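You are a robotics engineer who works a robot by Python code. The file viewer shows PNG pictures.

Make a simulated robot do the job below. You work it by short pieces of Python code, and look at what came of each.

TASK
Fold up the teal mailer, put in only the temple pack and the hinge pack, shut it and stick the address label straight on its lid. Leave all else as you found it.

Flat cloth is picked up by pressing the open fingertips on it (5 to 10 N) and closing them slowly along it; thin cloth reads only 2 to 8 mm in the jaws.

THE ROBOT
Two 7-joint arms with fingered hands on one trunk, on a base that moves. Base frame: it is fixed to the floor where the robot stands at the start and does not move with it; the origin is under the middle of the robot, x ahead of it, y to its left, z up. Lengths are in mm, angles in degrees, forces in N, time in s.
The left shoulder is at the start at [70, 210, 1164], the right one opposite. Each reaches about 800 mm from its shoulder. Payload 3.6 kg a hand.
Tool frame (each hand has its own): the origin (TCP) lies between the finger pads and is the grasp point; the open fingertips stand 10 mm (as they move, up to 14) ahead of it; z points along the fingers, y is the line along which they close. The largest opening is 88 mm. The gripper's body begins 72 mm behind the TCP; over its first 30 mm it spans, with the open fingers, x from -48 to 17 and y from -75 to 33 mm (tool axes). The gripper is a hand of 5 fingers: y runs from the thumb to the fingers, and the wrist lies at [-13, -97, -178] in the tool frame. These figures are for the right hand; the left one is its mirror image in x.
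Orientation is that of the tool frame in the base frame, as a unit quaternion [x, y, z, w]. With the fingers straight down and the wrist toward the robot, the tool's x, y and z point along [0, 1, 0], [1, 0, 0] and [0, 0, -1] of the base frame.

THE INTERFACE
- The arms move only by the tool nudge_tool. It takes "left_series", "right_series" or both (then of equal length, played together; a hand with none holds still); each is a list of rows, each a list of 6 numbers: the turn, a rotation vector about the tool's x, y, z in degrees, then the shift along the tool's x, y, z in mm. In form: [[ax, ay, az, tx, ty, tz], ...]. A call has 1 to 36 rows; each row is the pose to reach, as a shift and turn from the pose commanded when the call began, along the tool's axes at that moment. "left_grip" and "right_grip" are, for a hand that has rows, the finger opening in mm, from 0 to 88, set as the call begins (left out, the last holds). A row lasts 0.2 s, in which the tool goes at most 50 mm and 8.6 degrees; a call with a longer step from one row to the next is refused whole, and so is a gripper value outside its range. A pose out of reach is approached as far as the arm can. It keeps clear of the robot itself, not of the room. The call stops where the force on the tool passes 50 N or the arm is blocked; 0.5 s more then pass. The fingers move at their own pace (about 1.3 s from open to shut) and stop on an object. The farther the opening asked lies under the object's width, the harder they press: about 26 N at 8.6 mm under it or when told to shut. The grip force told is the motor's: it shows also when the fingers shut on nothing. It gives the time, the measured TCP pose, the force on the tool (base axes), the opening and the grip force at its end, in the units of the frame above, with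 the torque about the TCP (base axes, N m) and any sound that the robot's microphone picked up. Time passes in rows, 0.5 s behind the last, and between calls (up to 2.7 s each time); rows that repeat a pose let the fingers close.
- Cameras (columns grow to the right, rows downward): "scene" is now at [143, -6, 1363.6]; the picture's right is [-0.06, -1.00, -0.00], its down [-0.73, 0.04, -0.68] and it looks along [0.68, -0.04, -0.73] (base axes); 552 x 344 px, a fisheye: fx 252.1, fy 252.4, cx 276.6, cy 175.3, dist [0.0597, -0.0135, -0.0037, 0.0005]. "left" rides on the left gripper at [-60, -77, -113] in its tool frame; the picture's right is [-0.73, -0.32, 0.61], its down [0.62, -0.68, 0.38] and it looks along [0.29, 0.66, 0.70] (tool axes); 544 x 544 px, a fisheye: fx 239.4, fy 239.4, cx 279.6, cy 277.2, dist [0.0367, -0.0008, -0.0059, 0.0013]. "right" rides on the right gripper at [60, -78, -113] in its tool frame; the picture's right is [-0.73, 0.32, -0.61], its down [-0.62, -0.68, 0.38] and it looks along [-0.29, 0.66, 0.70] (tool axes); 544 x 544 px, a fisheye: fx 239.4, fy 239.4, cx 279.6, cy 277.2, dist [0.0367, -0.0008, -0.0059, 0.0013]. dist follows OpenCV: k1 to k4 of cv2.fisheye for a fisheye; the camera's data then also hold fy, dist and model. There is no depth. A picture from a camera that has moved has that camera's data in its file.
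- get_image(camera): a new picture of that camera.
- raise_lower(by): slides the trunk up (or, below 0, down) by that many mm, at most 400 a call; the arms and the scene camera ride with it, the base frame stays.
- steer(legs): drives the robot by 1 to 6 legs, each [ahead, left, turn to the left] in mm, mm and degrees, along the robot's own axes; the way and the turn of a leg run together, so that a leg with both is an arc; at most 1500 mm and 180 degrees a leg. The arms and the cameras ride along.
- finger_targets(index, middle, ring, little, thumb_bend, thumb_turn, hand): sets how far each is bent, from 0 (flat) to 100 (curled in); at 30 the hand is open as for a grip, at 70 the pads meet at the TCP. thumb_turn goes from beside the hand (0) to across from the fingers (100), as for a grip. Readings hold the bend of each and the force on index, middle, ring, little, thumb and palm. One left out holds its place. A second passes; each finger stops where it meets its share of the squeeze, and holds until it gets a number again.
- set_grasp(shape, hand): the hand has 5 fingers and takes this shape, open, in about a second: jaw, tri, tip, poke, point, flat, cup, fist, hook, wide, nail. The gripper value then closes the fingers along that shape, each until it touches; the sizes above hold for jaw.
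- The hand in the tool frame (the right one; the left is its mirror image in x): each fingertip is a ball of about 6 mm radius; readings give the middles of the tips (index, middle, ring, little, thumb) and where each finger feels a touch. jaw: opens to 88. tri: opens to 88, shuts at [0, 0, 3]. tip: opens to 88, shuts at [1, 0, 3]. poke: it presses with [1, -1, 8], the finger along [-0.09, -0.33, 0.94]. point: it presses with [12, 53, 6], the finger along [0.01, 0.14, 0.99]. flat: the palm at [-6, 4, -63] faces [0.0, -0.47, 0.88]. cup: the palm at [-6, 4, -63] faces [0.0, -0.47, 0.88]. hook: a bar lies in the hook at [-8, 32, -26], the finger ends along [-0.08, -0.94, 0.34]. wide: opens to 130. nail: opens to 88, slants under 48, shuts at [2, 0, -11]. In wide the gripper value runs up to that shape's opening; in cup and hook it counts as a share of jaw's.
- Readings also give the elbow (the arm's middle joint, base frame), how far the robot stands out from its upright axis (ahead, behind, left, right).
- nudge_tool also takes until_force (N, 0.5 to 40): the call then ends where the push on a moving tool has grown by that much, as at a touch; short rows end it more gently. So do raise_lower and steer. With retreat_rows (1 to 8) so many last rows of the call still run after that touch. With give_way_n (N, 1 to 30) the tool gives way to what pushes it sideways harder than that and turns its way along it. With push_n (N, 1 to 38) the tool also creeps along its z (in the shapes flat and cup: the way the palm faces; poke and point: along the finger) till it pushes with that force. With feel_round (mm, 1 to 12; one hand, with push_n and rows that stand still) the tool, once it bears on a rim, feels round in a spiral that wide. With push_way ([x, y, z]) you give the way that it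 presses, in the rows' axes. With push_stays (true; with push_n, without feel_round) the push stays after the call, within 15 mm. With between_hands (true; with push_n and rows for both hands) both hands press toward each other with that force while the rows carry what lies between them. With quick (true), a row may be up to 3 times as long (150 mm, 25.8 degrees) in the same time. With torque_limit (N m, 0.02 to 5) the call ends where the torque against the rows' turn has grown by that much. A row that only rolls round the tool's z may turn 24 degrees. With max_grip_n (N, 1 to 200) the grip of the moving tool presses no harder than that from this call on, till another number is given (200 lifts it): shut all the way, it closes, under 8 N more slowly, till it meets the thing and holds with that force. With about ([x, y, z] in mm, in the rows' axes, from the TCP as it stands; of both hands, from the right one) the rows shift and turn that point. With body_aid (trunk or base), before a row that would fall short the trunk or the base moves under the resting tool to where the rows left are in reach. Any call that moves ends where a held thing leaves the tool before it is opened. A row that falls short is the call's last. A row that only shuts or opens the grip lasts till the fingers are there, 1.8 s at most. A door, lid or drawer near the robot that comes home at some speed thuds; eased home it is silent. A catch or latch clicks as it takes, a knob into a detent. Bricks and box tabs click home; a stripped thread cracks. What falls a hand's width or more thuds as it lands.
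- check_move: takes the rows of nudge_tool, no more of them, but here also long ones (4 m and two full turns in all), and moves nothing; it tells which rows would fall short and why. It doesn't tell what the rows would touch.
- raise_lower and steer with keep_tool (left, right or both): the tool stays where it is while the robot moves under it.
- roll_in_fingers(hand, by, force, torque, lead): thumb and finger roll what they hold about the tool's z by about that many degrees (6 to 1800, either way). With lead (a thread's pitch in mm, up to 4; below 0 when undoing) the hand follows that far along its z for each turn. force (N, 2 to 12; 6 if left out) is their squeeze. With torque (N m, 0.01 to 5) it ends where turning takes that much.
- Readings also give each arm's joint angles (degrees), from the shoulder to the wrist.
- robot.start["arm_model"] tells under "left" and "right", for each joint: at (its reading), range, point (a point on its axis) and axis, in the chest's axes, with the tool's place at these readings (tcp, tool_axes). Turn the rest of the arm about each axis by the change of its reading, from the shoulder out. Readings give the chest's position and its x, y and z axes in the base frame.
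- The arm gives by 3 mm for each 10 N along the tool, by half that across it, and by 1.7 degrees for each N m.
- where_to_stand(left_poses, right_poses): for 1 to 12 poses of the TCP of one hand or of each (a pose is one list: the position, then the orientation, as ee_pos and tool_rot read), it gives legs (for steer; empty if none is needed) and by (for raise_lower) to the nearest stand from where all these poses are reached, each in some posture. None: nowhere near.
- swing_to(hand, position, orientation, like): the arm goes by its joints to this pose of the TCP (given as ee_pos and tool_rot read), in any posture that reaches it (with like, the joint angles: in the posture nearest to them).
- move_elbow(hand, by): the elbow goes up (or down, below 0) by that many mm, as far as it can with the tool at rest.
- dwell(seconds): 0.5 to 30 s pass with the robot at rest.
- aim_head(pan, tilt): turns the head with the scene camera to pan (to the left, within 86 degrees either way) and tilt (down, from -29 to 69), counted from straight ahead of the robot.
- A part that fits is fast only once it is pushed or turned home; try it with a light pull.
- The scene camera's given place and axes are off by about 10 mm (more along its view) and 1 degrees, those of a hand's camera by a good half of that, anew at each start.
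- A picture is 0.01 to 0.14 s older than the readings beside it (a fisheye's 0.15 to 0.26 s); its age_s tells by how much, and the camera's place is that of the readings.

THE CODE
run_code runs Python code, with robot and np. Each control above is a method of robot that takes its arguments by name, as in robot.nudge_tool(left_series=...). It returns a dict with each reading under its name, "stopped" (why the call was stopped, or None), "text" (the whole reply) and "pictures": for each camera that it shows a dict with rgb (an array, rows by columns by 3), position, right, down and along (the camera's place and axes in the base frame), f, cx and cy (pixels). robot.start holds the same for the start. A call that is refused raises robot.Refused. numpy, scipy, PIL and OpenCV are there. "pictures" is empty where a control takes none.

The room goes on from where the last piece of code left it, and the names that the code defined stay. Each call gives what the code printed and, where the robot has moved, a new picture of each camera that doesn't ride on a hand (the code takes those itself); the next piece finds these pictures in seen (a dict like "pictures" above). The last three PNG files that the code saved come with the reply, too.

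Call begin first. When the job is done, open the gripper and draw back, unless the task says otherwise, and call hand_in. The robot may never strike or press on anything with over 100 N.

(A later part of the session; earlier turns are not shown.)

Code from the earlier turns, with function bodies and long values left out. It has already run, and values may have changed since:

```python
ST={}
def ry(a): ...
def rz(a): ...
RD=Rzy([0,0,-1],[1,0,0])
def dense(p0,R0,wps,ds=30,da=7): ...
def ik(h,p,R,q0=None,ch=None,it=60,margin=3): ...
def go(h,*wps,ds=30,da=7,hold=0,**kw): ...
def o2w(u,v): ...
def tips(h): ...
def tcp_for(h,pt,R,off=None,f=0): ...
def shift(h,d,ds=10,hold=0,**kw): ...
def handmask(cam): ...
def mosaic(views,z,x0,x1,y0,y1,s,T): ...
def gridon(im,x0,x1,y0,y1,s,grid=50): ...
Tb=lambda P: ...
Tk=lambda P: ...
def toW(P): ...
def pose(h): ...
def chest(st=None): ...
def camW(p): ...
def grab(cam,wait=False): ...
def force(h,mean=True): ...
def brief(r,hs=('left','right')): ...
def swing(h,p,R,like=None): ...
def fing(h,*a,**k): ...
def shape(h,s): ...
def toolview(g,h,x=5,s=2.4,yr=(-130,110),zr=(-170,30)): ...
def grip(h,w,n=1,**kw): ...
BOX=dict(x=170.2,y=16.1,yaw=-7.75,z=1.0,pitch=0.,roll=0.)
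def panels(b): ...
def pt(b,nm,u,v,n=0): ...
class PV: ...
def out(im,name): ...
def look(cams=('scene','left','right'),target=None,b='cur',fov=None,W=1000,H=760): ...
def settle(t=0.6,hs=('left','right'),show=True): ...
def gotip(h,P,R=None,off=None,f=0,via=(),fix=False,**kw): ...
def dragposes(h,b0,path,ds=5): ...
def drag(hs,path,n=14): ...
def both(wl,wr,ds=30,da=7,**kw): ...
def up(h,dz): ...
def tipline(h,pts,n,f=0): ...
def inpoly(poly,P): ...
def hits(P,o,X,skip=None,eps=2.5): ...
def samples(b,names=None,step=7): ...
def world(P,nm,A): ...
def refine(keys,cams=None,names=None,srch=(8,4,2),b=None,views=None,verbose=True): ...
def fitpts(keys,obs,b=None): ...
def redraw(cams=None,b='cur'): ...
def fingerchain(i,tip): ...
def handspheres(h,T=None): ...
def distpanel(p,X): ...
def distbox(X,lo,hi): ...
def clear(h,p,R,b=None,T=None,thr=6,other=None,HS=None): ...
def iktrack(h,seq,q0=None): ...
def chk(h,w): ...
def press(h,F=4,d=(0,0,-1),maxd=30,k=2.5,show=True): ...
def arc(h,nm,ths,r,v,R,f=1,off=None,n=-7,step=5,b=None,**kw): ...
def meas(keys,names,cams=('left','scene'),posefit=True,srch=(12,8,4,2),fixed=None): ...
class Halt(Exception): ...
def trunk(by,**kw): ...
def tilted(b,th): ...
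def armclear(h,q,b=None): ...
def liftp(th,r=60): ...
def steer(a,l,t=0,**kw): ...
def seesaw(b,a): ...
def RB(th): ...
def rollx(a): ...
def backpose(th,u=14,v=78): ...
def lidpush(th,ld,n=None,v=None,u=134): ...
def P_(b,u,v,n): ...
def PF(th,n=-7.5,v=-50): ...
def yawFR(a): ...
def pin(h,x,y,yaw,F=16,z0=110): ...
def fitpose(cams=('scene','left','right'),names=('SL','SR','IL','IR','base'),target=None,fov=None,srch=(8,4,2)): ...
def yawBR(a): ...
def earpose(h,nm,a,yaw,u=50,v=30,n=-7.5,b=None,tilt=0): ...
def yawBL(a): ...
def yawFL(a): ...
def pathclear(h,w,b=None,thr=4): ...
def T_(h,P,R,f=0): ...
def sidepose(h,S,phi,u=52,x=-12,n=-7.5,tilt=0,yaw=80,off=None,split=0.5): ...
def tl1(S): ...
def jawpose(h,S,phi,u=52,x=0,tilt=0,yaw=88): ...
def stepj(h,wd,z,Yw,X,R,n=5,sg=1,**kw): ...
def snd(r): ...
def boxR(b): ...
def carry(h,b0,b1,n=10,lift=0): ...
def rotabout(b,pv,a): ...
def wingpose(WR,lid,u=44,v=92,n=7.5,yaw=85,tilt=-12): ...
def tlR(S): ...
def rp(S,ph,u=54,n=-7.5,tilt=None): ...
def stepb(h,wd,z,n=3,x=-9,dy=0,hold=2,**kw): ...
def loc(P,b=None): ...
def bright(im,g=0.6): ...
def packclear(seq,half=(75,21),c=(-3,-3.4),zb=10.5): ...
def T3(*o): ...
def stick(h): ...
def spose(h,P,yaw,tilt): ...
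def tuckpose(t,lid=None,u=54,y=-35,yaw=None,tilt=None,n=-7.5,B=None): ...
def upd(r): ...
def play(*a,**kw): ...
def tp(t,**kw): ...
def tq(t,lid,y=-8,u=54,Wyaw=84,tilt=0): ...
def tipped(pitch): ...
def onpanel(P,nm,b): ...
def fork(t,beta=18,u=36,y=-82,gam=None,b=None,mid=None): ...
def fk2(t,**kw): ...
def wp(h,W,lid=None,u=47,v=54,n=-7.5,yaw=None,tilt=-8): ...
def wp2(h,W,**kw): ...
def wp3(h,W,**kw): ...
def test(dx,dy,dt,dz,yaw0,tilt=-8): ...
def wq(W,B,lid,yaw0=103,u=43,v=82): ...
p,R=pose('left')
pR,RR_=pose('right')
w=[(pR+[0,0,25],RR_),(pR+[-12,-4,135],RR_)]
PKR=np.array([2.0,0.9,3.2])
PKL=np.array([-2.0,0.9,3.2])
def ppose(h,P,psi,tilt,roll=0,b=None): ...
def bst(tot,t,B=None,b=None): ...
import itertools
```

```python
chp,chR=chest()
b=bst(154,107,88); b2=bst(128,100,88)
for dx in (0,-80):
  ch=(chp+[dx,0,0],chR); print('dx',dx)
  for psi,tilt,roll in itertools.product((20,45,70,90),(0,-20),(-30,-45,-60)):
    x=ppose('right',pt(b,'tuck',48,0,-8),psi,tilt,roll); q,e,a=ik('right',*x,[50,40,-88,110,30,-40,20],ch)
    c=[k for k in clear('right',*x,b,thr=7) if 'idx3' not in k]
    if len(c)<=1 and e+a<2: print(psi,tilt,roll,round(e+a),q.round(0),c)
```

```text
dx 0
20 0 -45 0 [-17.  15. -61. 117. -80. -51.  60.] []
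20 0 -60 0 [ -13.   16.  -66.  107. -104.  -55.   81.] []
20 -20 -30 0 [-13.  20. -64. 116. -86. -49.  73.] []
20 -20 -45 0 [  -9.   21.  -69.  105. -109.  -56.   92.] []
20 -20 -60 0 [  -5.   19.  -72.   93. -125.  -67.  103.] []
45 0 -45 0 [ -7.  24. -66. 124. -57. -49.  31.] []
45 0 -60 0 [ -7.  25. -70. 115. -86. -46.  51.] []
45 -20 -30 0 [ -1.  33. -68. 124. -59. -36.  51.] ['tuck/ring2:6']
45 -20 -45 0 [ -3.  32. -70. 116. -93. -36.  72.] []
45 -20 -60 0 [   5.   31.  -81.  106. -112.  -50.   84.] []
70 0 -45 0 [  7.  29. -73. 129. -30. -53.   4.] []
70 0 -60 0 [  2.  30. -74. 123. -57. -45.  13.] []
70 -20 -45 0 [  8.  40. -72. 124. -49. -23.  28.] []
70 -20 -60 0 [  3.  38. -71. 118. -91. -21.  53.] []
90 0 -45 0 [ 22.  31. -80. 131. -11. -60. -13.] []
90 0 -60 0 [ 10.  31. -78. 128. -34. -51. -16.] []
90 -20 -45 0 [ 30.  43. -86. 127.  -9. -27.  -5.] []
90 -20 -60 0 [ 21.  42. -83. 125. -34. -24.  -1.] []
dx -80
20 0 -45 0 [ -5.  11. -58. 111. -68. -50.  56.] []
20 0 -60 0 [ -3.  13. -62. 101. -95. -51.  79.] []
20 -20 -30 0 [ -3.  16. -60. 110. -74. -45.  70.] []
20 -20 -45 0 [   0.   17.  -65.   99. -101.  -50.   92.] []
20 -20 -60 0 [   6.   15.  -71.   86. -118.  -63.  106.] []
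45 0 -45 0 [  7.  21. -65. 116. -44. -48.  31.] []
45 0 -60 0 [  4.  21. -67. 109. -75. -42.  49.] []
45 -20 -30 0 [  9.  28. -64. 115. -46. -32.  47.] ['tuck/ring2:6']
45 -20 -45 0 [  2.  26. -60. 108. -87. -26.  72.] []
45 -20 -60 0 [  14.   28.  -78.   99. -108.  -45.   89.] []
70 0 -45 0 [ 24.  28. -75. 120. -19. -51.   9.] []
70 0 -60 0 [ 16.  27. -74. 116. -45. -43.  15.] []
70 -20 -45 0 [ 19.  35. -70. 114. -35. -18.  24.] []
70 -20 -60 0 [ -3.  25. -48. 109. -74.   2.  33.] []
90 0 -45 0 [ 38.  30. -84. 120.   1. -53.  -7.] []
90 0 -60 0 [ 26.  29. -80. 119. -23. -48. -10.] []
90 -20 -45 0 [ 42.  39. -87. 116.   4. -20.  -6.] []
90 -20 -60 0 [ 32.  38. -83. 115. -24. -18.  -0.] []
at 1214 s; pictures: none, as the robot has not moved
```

```python
steer(-60,0,6)
look(); refine('x y yaw lid WL WR B',srch=(8,4,2)); BOX['tuck']=61; redraw()
def rt(b,u,y=0,n=-8):
    d=b['B']+b['lid']-90+b['tuck']   # tuck direction from vertical
    return ppose('right',pt(b,'tuck',u,y,n),70,np.interp(d,[60,120],[0,-8]),np.interp(d,[95,138,171],[0,-24,-50]),b)
def lt(b,u=60,y=25,n=-8):
    th=b['B']+b['lid']-90
    return ppose('left',pt(b,'lid',u,y,n),-80,-5,np.interp(th,[30,70],[12,0]),b)
qr=ql=None
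for tot,t,u in ((78,61,18),(100,63,18),(125,66,20),(128,66,48),(128,85,48),(128,102,48),(145,107,48),(156,107,48)):
    b=bst(tot,t,88); xr=rt(b,u); qr,e,a=ik('right',*xr,qr)
    s='%d %d R %d %s %s %s'%(tot,t,e+a,qr.round(0),[k for k in clear('right',*xr,b,thr=8) if 'idx3' not in k],armclear('right',qr,b))
    if tot>120:
        xl=lt(b); ql,e,a=ik('left',*xl,ql); s+=' | L %d %s %s'%(e+a,ql.round(0),[k for k in clear('left',*xl,b,thr=8,other=xr) if 'idx3' not in k])
    print(s)
```

```text
chest [-330.96   -7.66  449.7 ] [127.0, 277.8, -14.1] None
{'x': 117.8, 'y': -5.3, 'yaw': -5.4, 'lid': -9.6, 'WL': 98.0, 'WR': 95.0, 'B': 86.2} n [376, 586, 301] med 0.49
78 61 R 0 [ 84.  30. -87.  90.  88. -52.  -6.] [] ('tuck', 103)
100 63 R 0 [ 81.  36. -87. 107.  78. -52.   8.] [] ('tuck', 121)
125 66 R 0 [ 71.  41. -86. 123.  55. -50.  23.] [] ('tuck', 128) | L 0 [ 67.  29. -82.  79. 106. -58. -44.] []
128 66 R 0 [ 67.  42. -86. 130.  45. -53.  29.] [] ('tuck', 127) | L 0 [ 65.  29. -80.  80. 103. -58. -44.] []
128 85 R 0 [ 56.  42. -84. 133.  25. -53.  28.] [] ('tuck', 122) | L 0 [ 65.  29. -80.  80. 103. -58. -44.] []
128 102 R 0 [ 45.  42. -79. 133.  10. -54.  22.] [] ('lid', 118) | L 0 [ 65.  29. -80.  80. 103. -58. -44.] []
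145 107 R 0 [ 20.  39. -73. 129. -23. -46.  16.] [] ('lid', 114) | L 0 [ 62.  33. -78.  88.  96. -53. -41.] []
156 107 R 0 [  9.  36. -67. 122. -39. -36.  17.] [] ('lid', 111) | L 0 [ 59.  35. -77.  92.  91. -51. -40.] []
at 1216 s; pictures: scene, a.png, b.png, c.png
```

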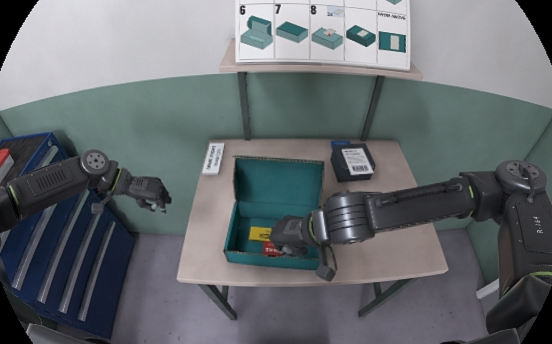

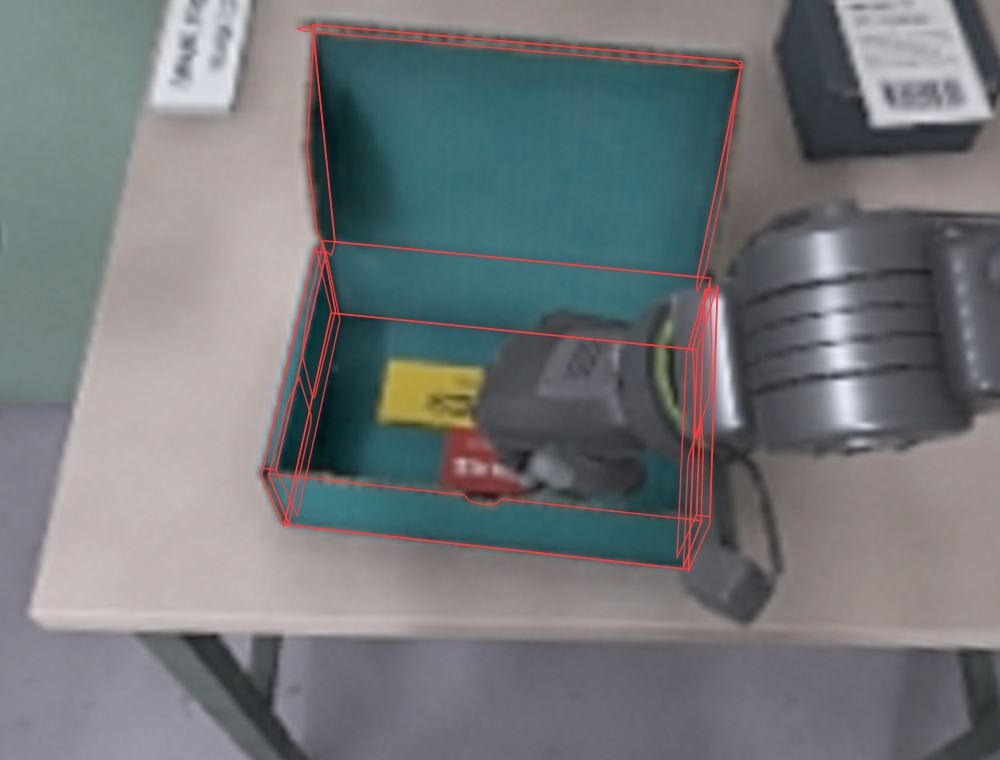

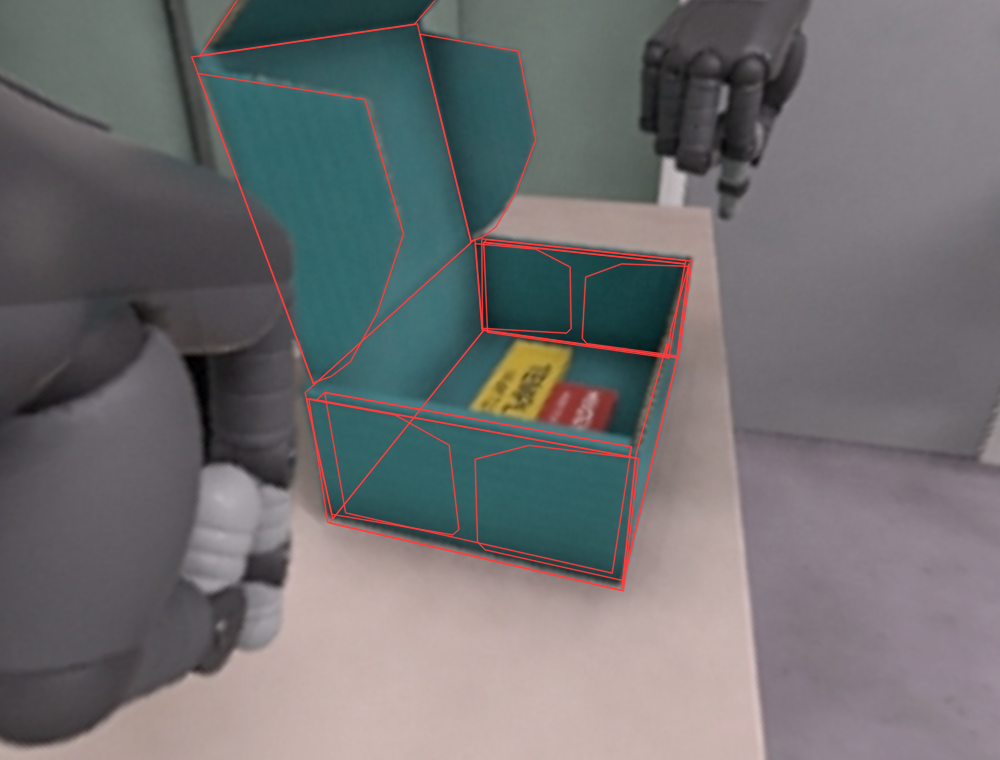

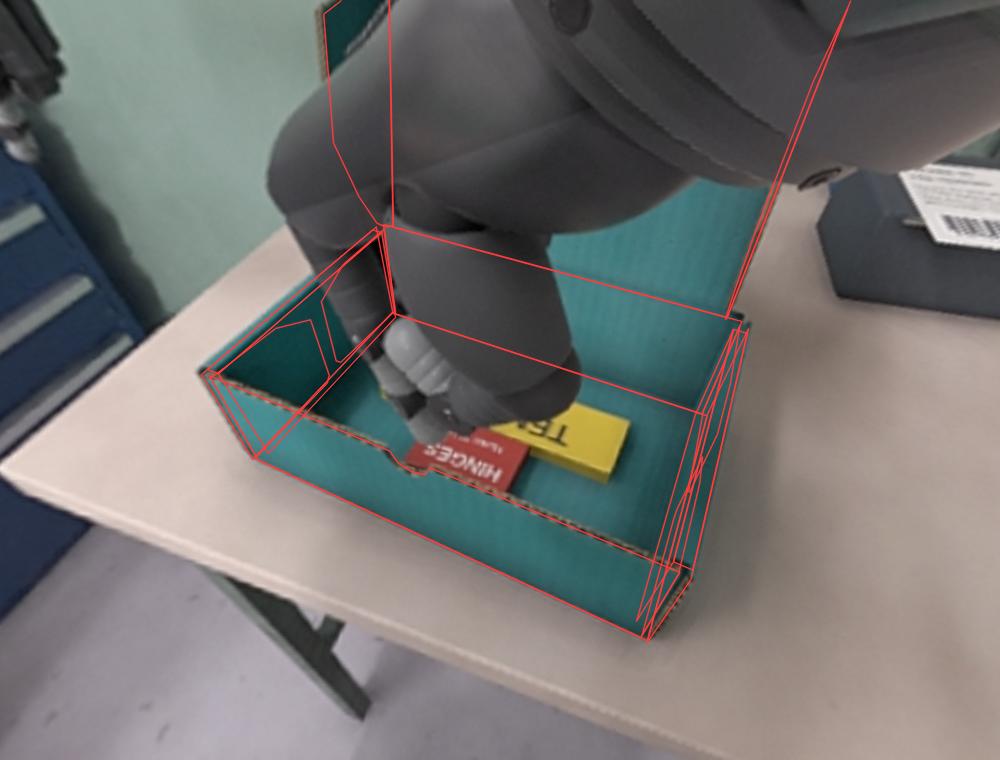

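```python
tot0=BOX['B']+BOX['lid']
x0=rt(bst(tot0,61),24,n=-30)
pR,RR_=pose('right')
w=[(np.array([pR[0],pR[1],290.]),RR_),(np.array([x0[0][0]-10,x0[0][1],295.]),x0[1]),x0]
pathclear('right',w); go('right',*w,quiet=True,ds=25)
print(onpanel(tips('right')[0],'tuck',BOX))
w=[rt(bst(tot0,61),24,n=-10)]+[rt(bst(tot,t,B),24) for tot,t,B in ((80,61,86),(85,62,86),(90,63,87),(95,64,88),(100,65,89),(105,66,89))]
r=go('right',*w,ds=5,da=4,hold=2,until_force=6); print(r['stopped']); settle()
BOX.update(bst(103,66,88))
look(); refine('x y yaw lid B tuck',srch=(8,4,2)); redraw(); print(onpanel(tips('right')[0],'tuck',BOX))
```

```text
right path: []  []
[ 27.15  -3.94 -33.24]
t=1226.2
 right p=[134.8  -6.1 228.3] Fm=[0.6 0.1 1.6] w=0.0 ff=[1.8, 0.0, 0.0, 0.1, 0.1, 0.0] q=[89, 37, -98, 112, 75, -43, 16]
  * right_touch: [[3.4, 0.5, 8.4], None, None, None, None]
None
t=1226.8
 left p=[128.2 276.6 132.1] Fm=[ 0.1 -0.3  0. ] w=0.3 ff=[0.0, 0.1, 0.0, 0.0, 0.0, 0.0] q=[82, 69, -108, 92, 138, -49, -87]
 right p=[134.9  -5.9 228.5] Fm=[ 0.6 -0.   1.8] w=0.0 ff=[1.2, 0.0, 0.0, 0.0, 0.0, 0.1] q=[89, 37, -98, 112, 75, -43, 16]
  * right_touch: [[4.3, 2.5, 9.2], None, None, None, None]
{'x': 119.0, 'y': -5.9, 'yaw': -5.5, 'lid': 12.6, 'B': 91.9, 'tuck': 62.9} n [474, 412, 185] med 0.48
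[23.77  2.97 -7.83]
at 1227 s; pictures: scene, a.png, b.png, c.png
```

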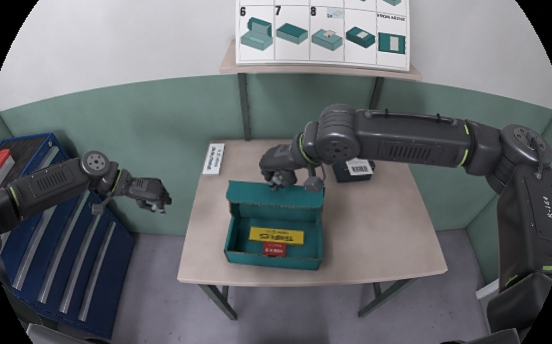

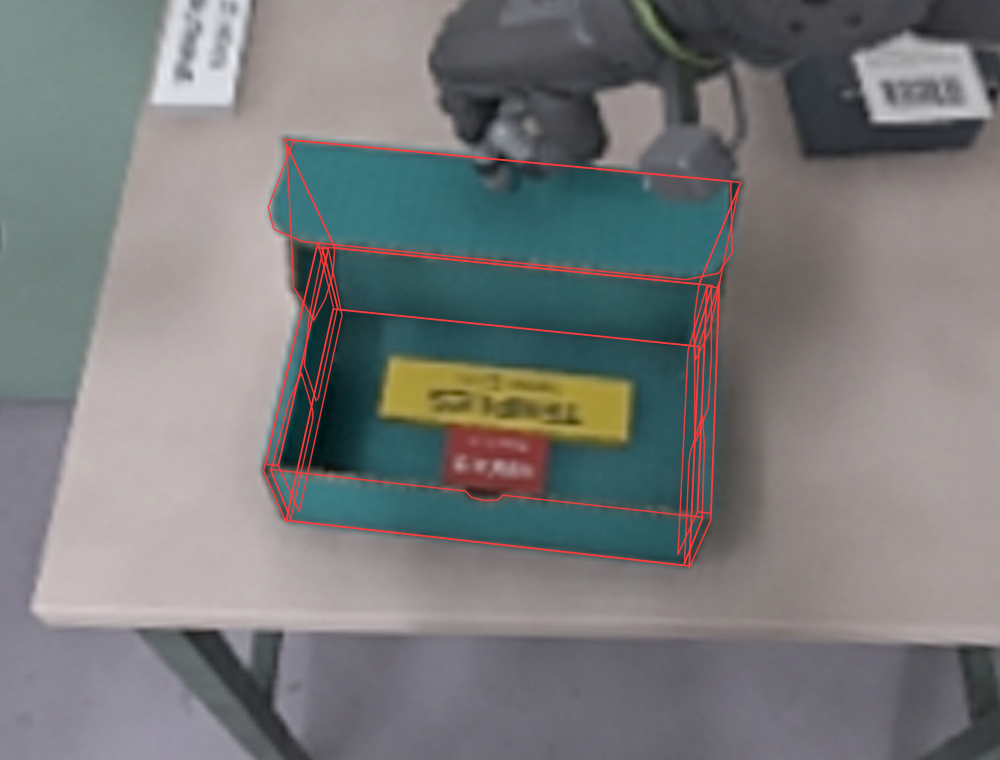

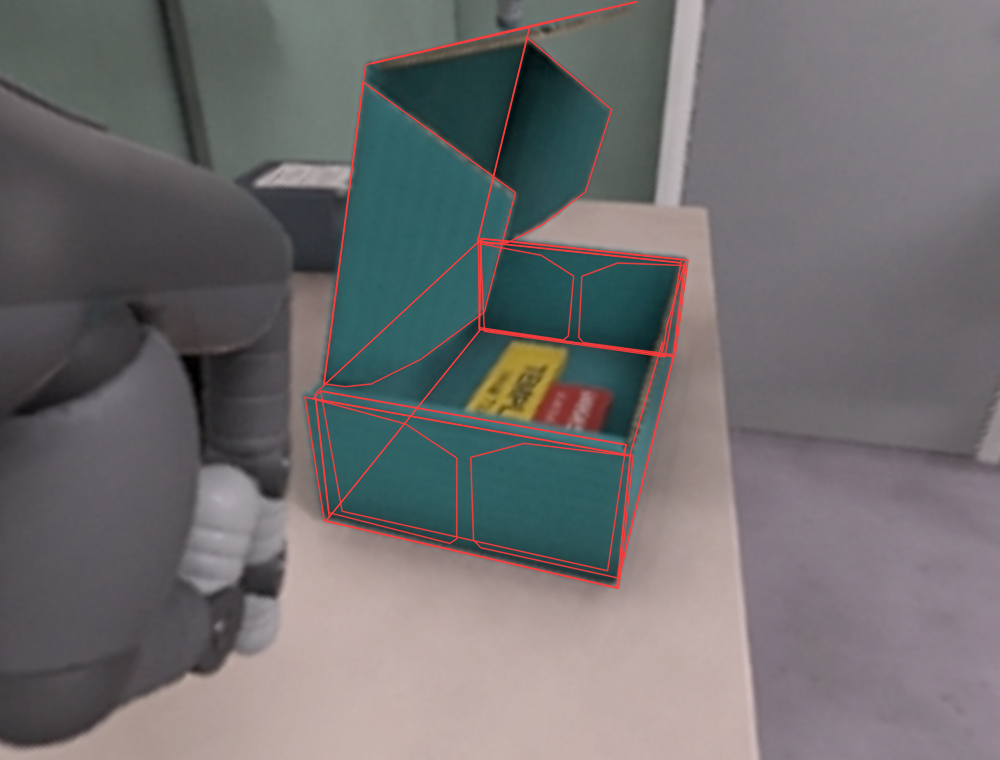

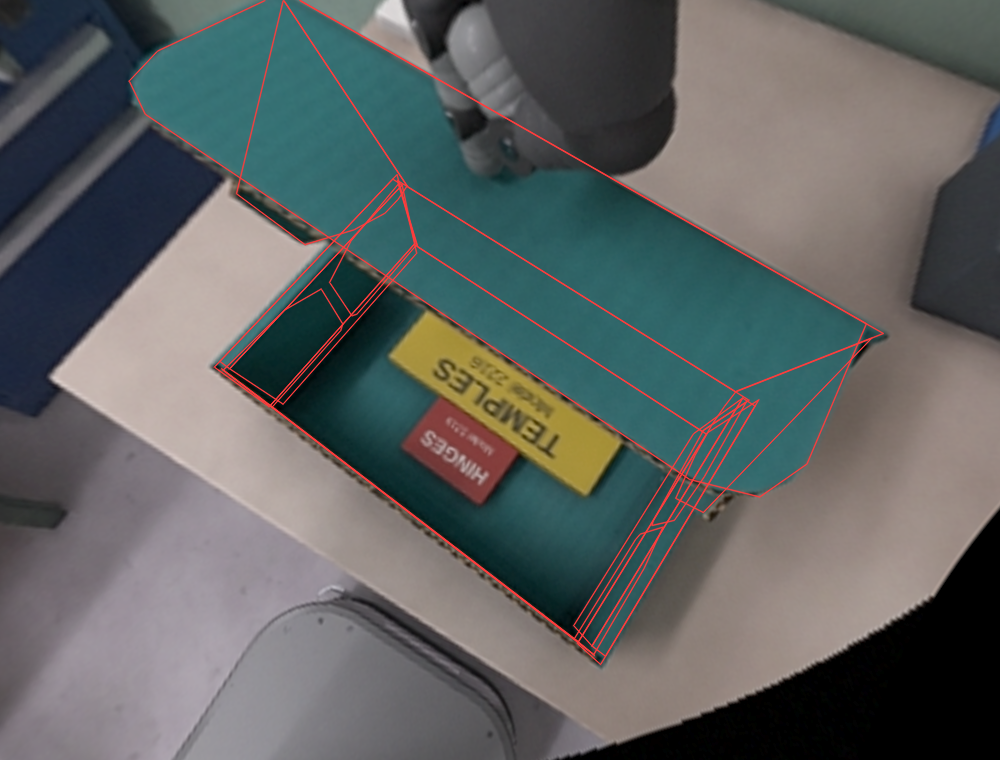

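```python
w=[rt(bst(tot,t,92),24) for tot,t in ((108,63),(113,64),(118,64),(123,65),(127,65),(131,65))]
r=go('right',*w,ds=5,da=4,hold=2,until_force=4); print(r['stopped']); settle()
BOX.update(bst(130,65,92))
look(); refine('x y yaw lid B tuck WL WR',srch=(8,4,2)); redraw(); print(onpanel(tips('right')[0],'tuck',BOX))
```

```text
t=1230.9
 right p=[ 70.4  -3.5 187.5] Fm=[-0.5 -0.2  3.2] w=0.0 ff=[2.5, 0.0, 0.0, 0.1, 0.0, 0.0] q=[80, 41, -100, 128, 43, -45, 37]
  * right_touch: [[-2.2, -4.9, 6.1], None, None, None, None]
None
t=1231.5
 left p=[128.1 276.3 132.2] Fm=[ 0.2 -0.  -0. ] w=0.3 ff=[0.0, 0.0, 0.0, 0.0, 0.0, 0.0] q=[82, 69, -108, 92, 138, -49, -86]
 right p=[ 70.3  -3.2 187.3] Fm=[-0.3 -1.1  2.1] w=0.0 ff=[2.1, 0.1, 0.0, 0.0, 0.0, 0.0] q=[80, 41, -100, 128, 43, -45, 37]
  * right_touch: [[-1.7, -5.7, 6.1], None, None, None, None]
{'x': 118.7, 'y': -6.9, 'yaw': -5.5, 'lid': 40.9, 'B': 89.6, 'tuck': 61.0, 'WL': 106.5, 'WR': 95.9} n [193, 304, 115] med 0.43
[33.36 -5.01 -9.21]
at 1232 s; pictures: scene, a.png, b.png, c.png
```

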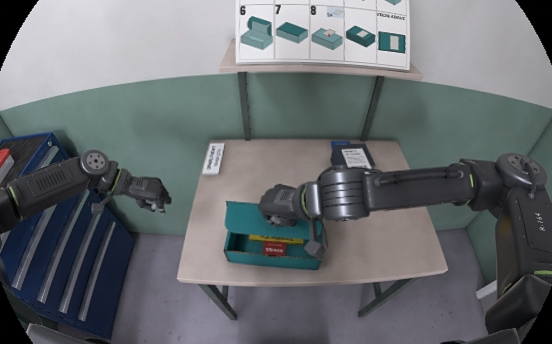

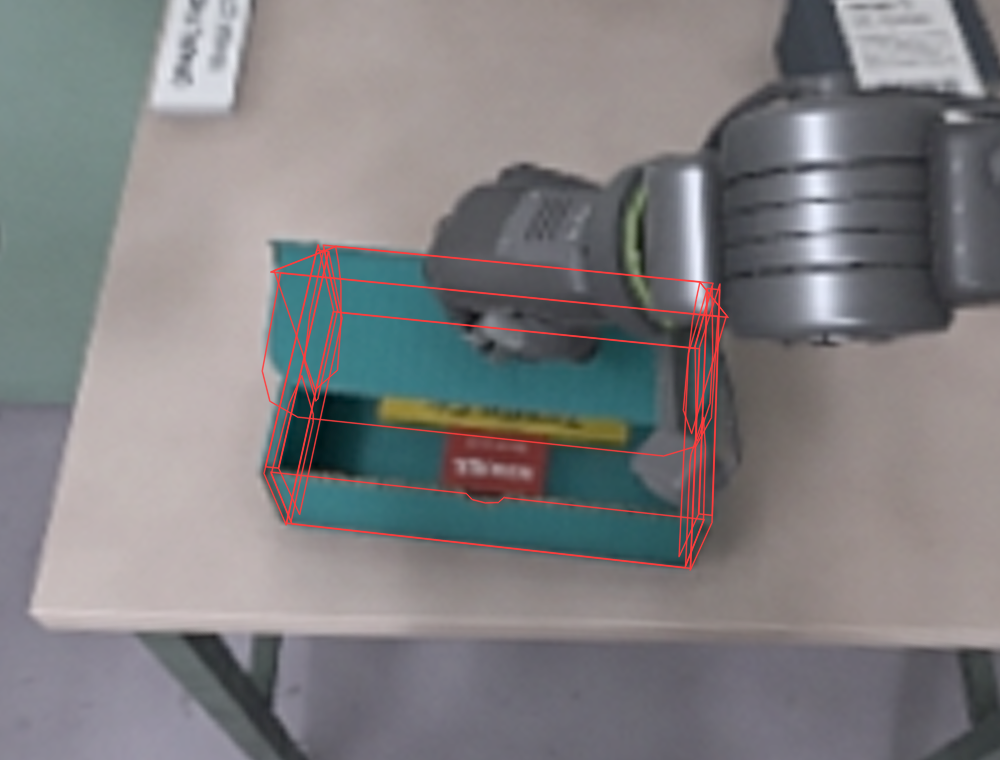

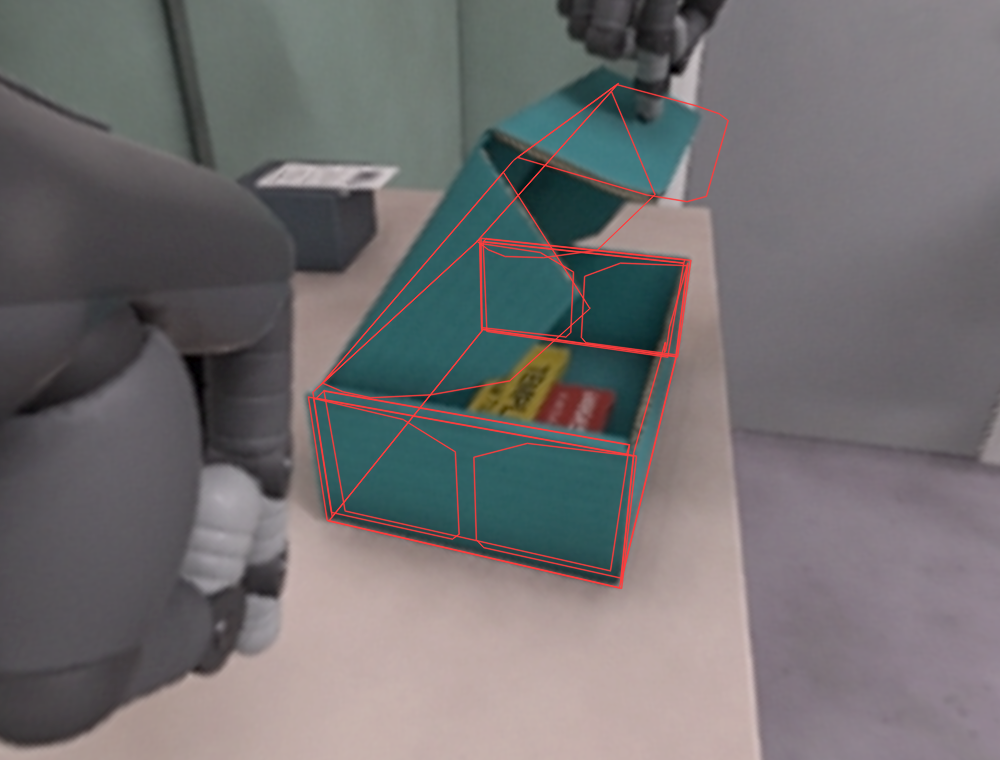

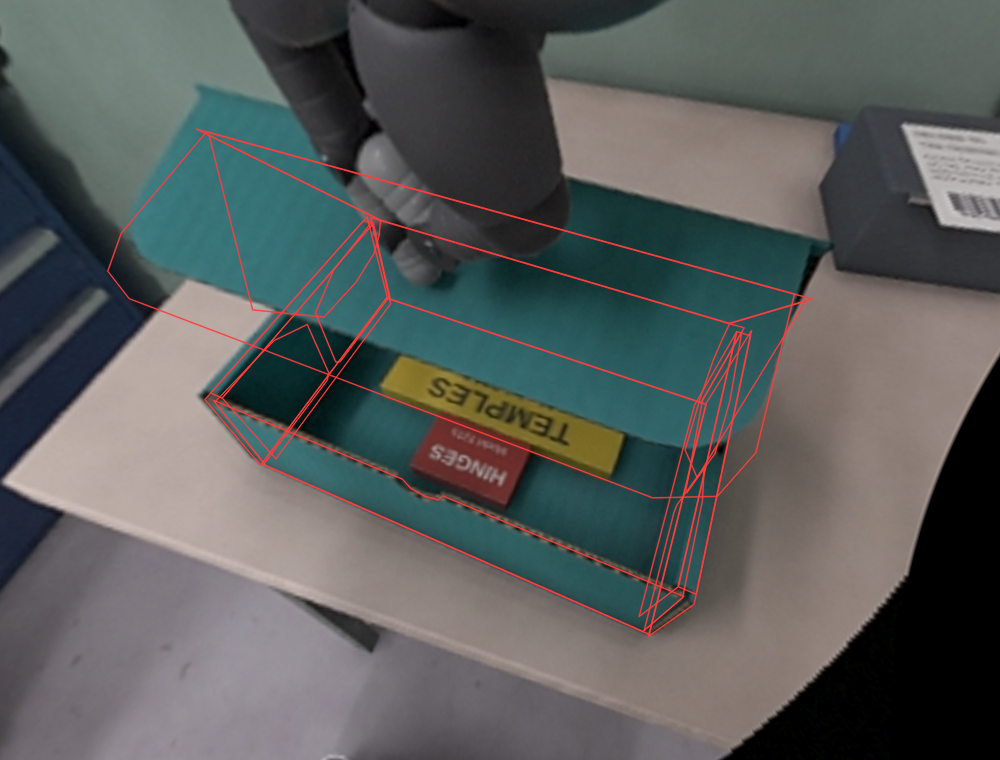

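```python
BOX.update(bst(123.5,76,90),WL=97,WR=92)
refine('x y yaw lid B tuck',srch=(8,4,2)); refine('lid B tuck WL WR',srch=(3,2)); redraw(); print(onpanel(tips('right')[0],'tuck',BOX),ST['right_fingertips'][0])
```

```text
{'x': 118.8, 'y': -6.2, 'yaw': -5.3, 'lid': 33.5, 'B': 90.5, 'tuck': 76.1} n [205, 386, 174] med 0.48
{'lid': 33.5, 'B': 90.6, 'tuck': 76.1, 'WL': 96.7, 'WR': 93.4} n [204, 389, 177] med 0.5
[45.88 -5.55 -9.02] [3.3, -5.5, -0.5]
at 1232 s; pictures: a.png, b.png, c.png
```

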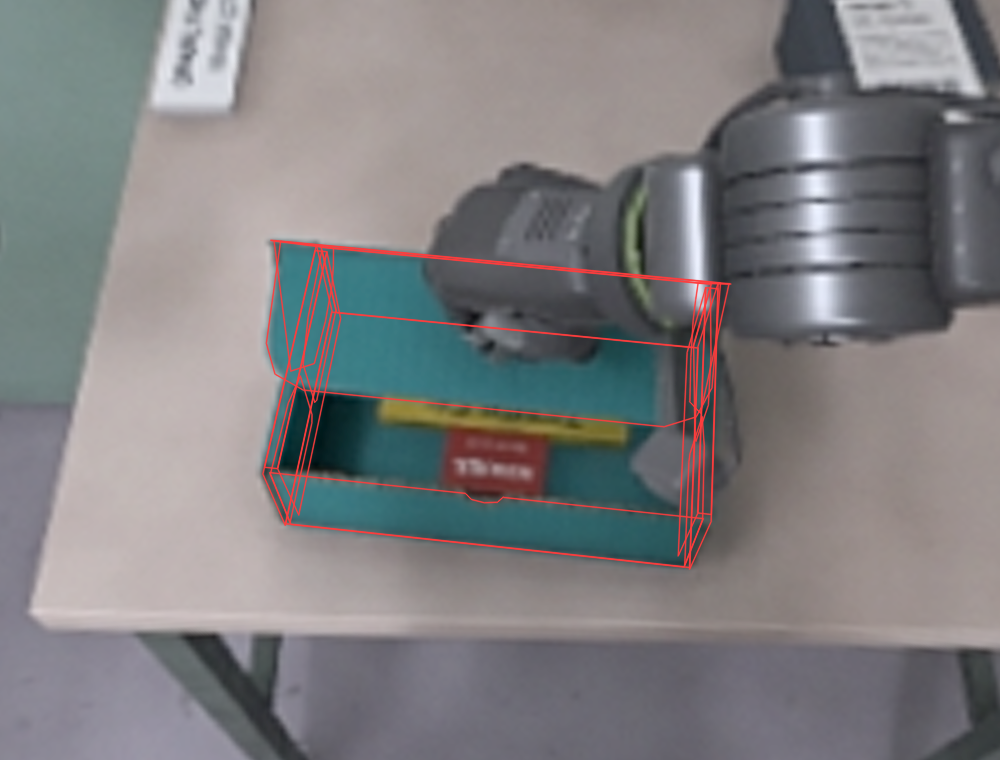

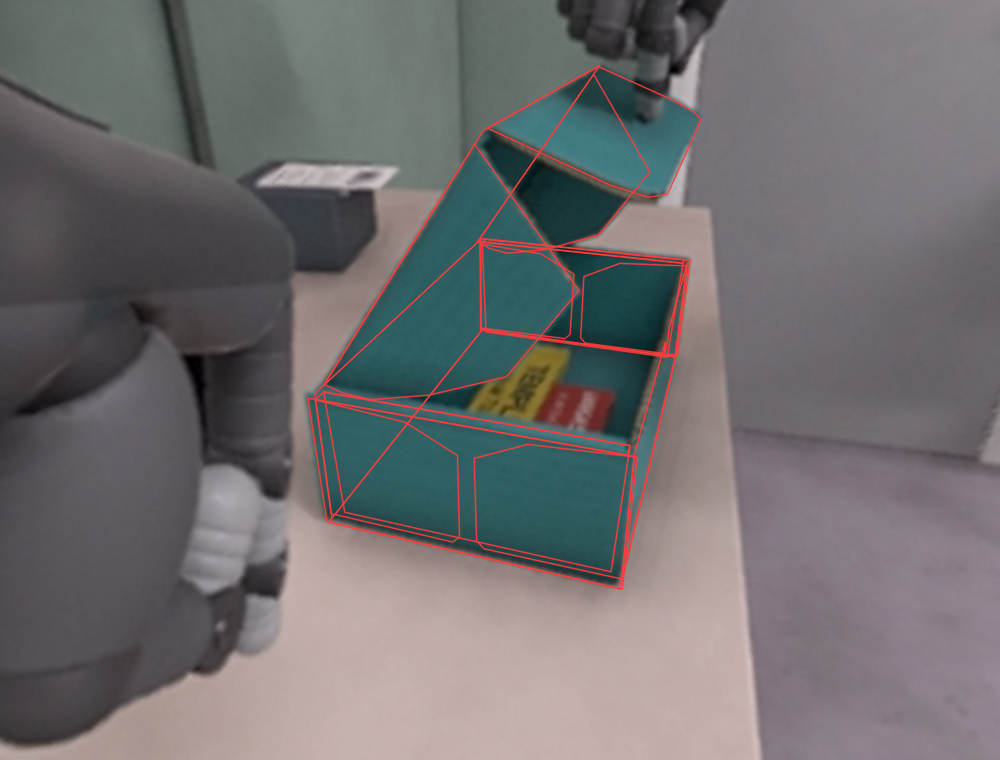

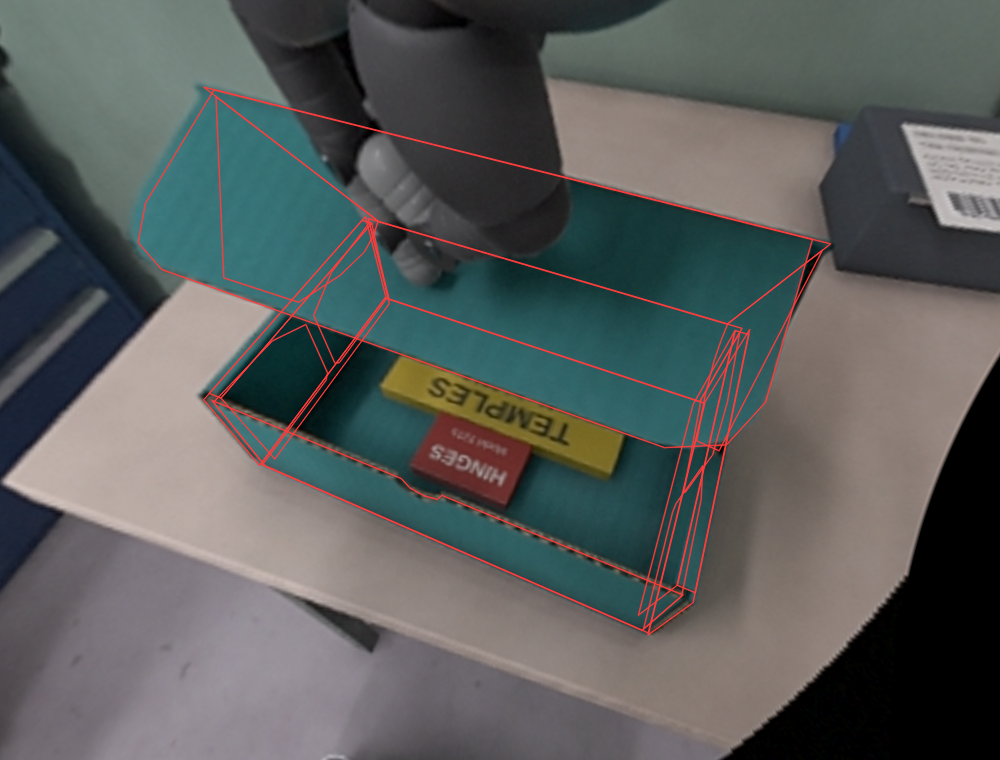

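```python
xr=pose('right')
xa=lt(BOX,n=-32); xc=lt(BOX,n=-11)
pL,RL=pose('left')
w=[(np.array([175,215,175.]),xa[1]),(xa[0]+[10,60,15],xa[1]),xa,xc]
print([c for c in [clear('left',*x,other=xr) for x in dense(pL,RL,w,ds=15)] if c]); chk('left',w)
go('left',*w[:3],quiet=True,ds=25)
print(ST['left_fingertips'][0],onpanel(tips('left')[0],'lid',BOX))
w=[xc,lt(bst(127,76))]
r=go('left',*w,ds=3,hold=2,until_force=5); settle()
BOX.update(bst(126,75))
look(); refine('x y yaw lid B tuck',srch=(6,4,2)); redraw(); print(onpanel(tips('right')[0],'tuck',BOX),onpanel(tips('left')[0],'lid',BOX))
```

```text
[['lid/idx3:4']]
every row is in reach
[-2.4, -1.1, 1.6] [ 65.68  27.26 -30.72]
t=1238.1
 left p=[169.2  14.3 129.2] Fm=[-0.2 -0.2 -0.4] w=0.3 ff=[0.1, 0.1, 0.0, 0.0, 0.0, 0.0] q=[86, 27, -112, 80, 134, -41, -56]
  * right_touch: [[-0.9, -7.3, 5.1], None, None, None, None]
t=1238.7
 left p=[169.4  14.2 129.2] Fm=[0.2 0.2 0.2] w=0.3 ff=[0.0, 0.0, 0.0, 0.0, 0.0, 0.0] q=[86, 27, -112, 80, 134, -41, -56]
 right p=[ 70.2  -4.2 186.1] Fm=[-0.2  0.4  1.6] w=0.0 ff=[1.4, 0.0, 0.0, 0.1, 0.0, 0.0] q=[79, 41, -100, 128, 42, -45, 37]
  * right_touch: [[-1.0, -7.1, 4.9], None, None, None, None]
{'x': 117.4, 'y': -5.9, 'yaw': -5.2, 'lid': 35.8, 'B': 88.3, 'tuck': 74.9} n [178, 283, 189] med 0.48
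[47.54 -9.07 -7.57] [60.32 25.33 -5.88]
at 1239 s; pictures: scene, a.png, b.png, c.png
```

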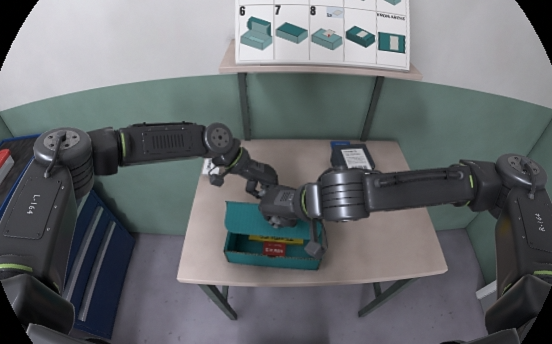

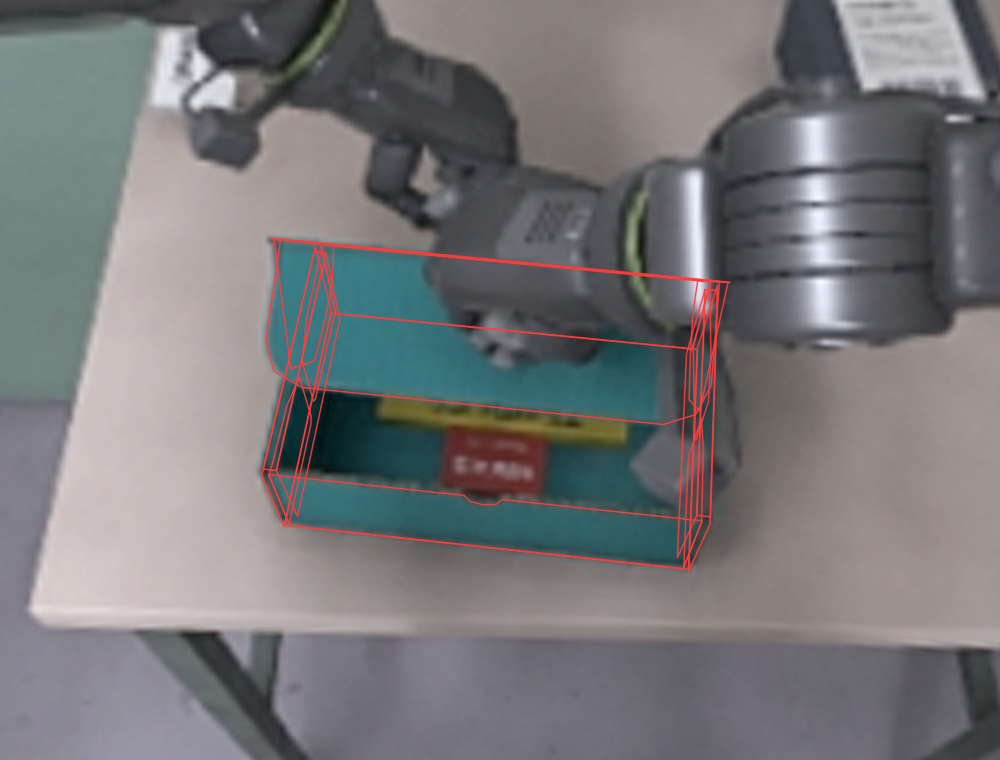

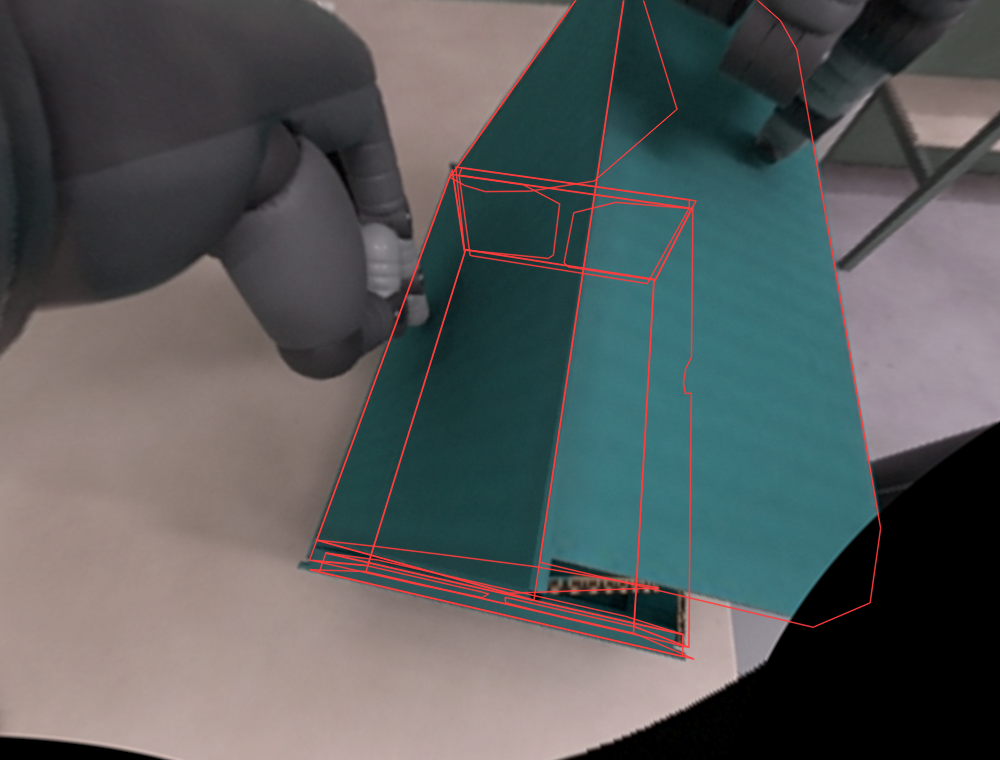

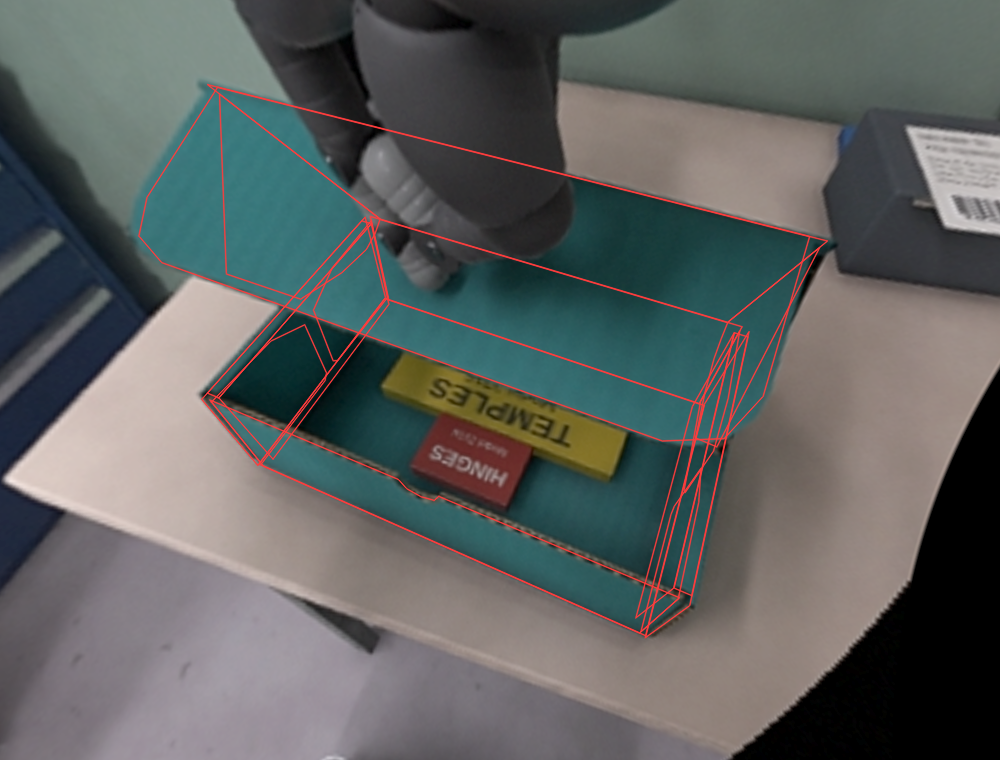

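```python
BOX.update(x=118.2,B=89.5,lid=34.6)
def two(seq,uR=46,nL=-6,nR=-7.5,**kw):
    wl=[lt(bst(tot,t,B),n=nL) for tot,t,B in seq]; wr=[rt(bst(tot,t,B),uR,n=nR) for tot,t,B in seq]
    return play(L=wl+[wl[-1]]*2,Rr=wr+[wr[-1]]*2,**kw)
seq=[(tot,t,89.5) for tot,t in zip(np.linspace(125.5,135,12),np.linspace(76,97,12))]
print(pose('right')[0],rt(bst(*seq[0]),46)[0])
r=two(seq,until_force=7); settle()
BOX.update(bst(135,96))
look(); refine('x y yaw lid B tuck',srch=(8,4,2)); redraw(); print(onpanel(tips('right')[0],'tuck',BOX),onpanel(tips('left')[0],'lid',BOX))
```

```text
[ 70.23  -4.24 186.1 ] [ 64.48  -2.94 185.87]
t=1241.9
 left p=[157.9  17.7 125.5] Fm=[1.8 1.1 1.5] w=0.3 ff=[1.8, 0.1, 0.0, 0.1, 0.0, 0.1] q=[88, 29, -116, 85, 133, -36, -55]
 right p=[ 55.5  -1.1 147.9] Fm=[-2.6  0.6  1.4] w=0.0 ff=[3.4, 0.0, 0.0, 0.0, 0.1, 0.0] q=[62, 42, -102, 134, -2, -54, 43]
  * left_touch: [[-4.3, 2.4, 9.1], None, None, None, None]
  * right_touch: [[-0.9, -6.8, 5.4], None, None, None, None]
t=1242.5
 left p=[157.8  17.5 125.7] Fm=[0.9 0.5 1.3] w=0.3 ff=[1.5, 0.1, 0.1, 0.0, 0.1, 0.1] q=[88, 29, -116, 85, 133, -36, -55]
 right p=[ 55.4  -1.2 147.9] Fm=[-2.8  0.9  2.1] w=0.0 ff=[3.2, 0.0, 0.0, 0.0, 0.1, 0.0] q=[62, 42, -102, 134, -2, -54, 43]
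  * left_touch: [[-4.5, 5.3, 9.1], None, None, None, None]
  * right_touch: [[-1.2, -6.6, 5.7], None, None, None, None]
{'x': 120.2, 'y': -5.6, 'yaw': -5.5, 'lid': 44.5, 'B': 89.9, 'tuck': 90.9} n [299, 319, 300] med 0.45
[52.85 -7.25 -7.83] [62.76 22.78 -5.15]
at 1243 s; pictures: scene, a.png, b.png, c.png
```

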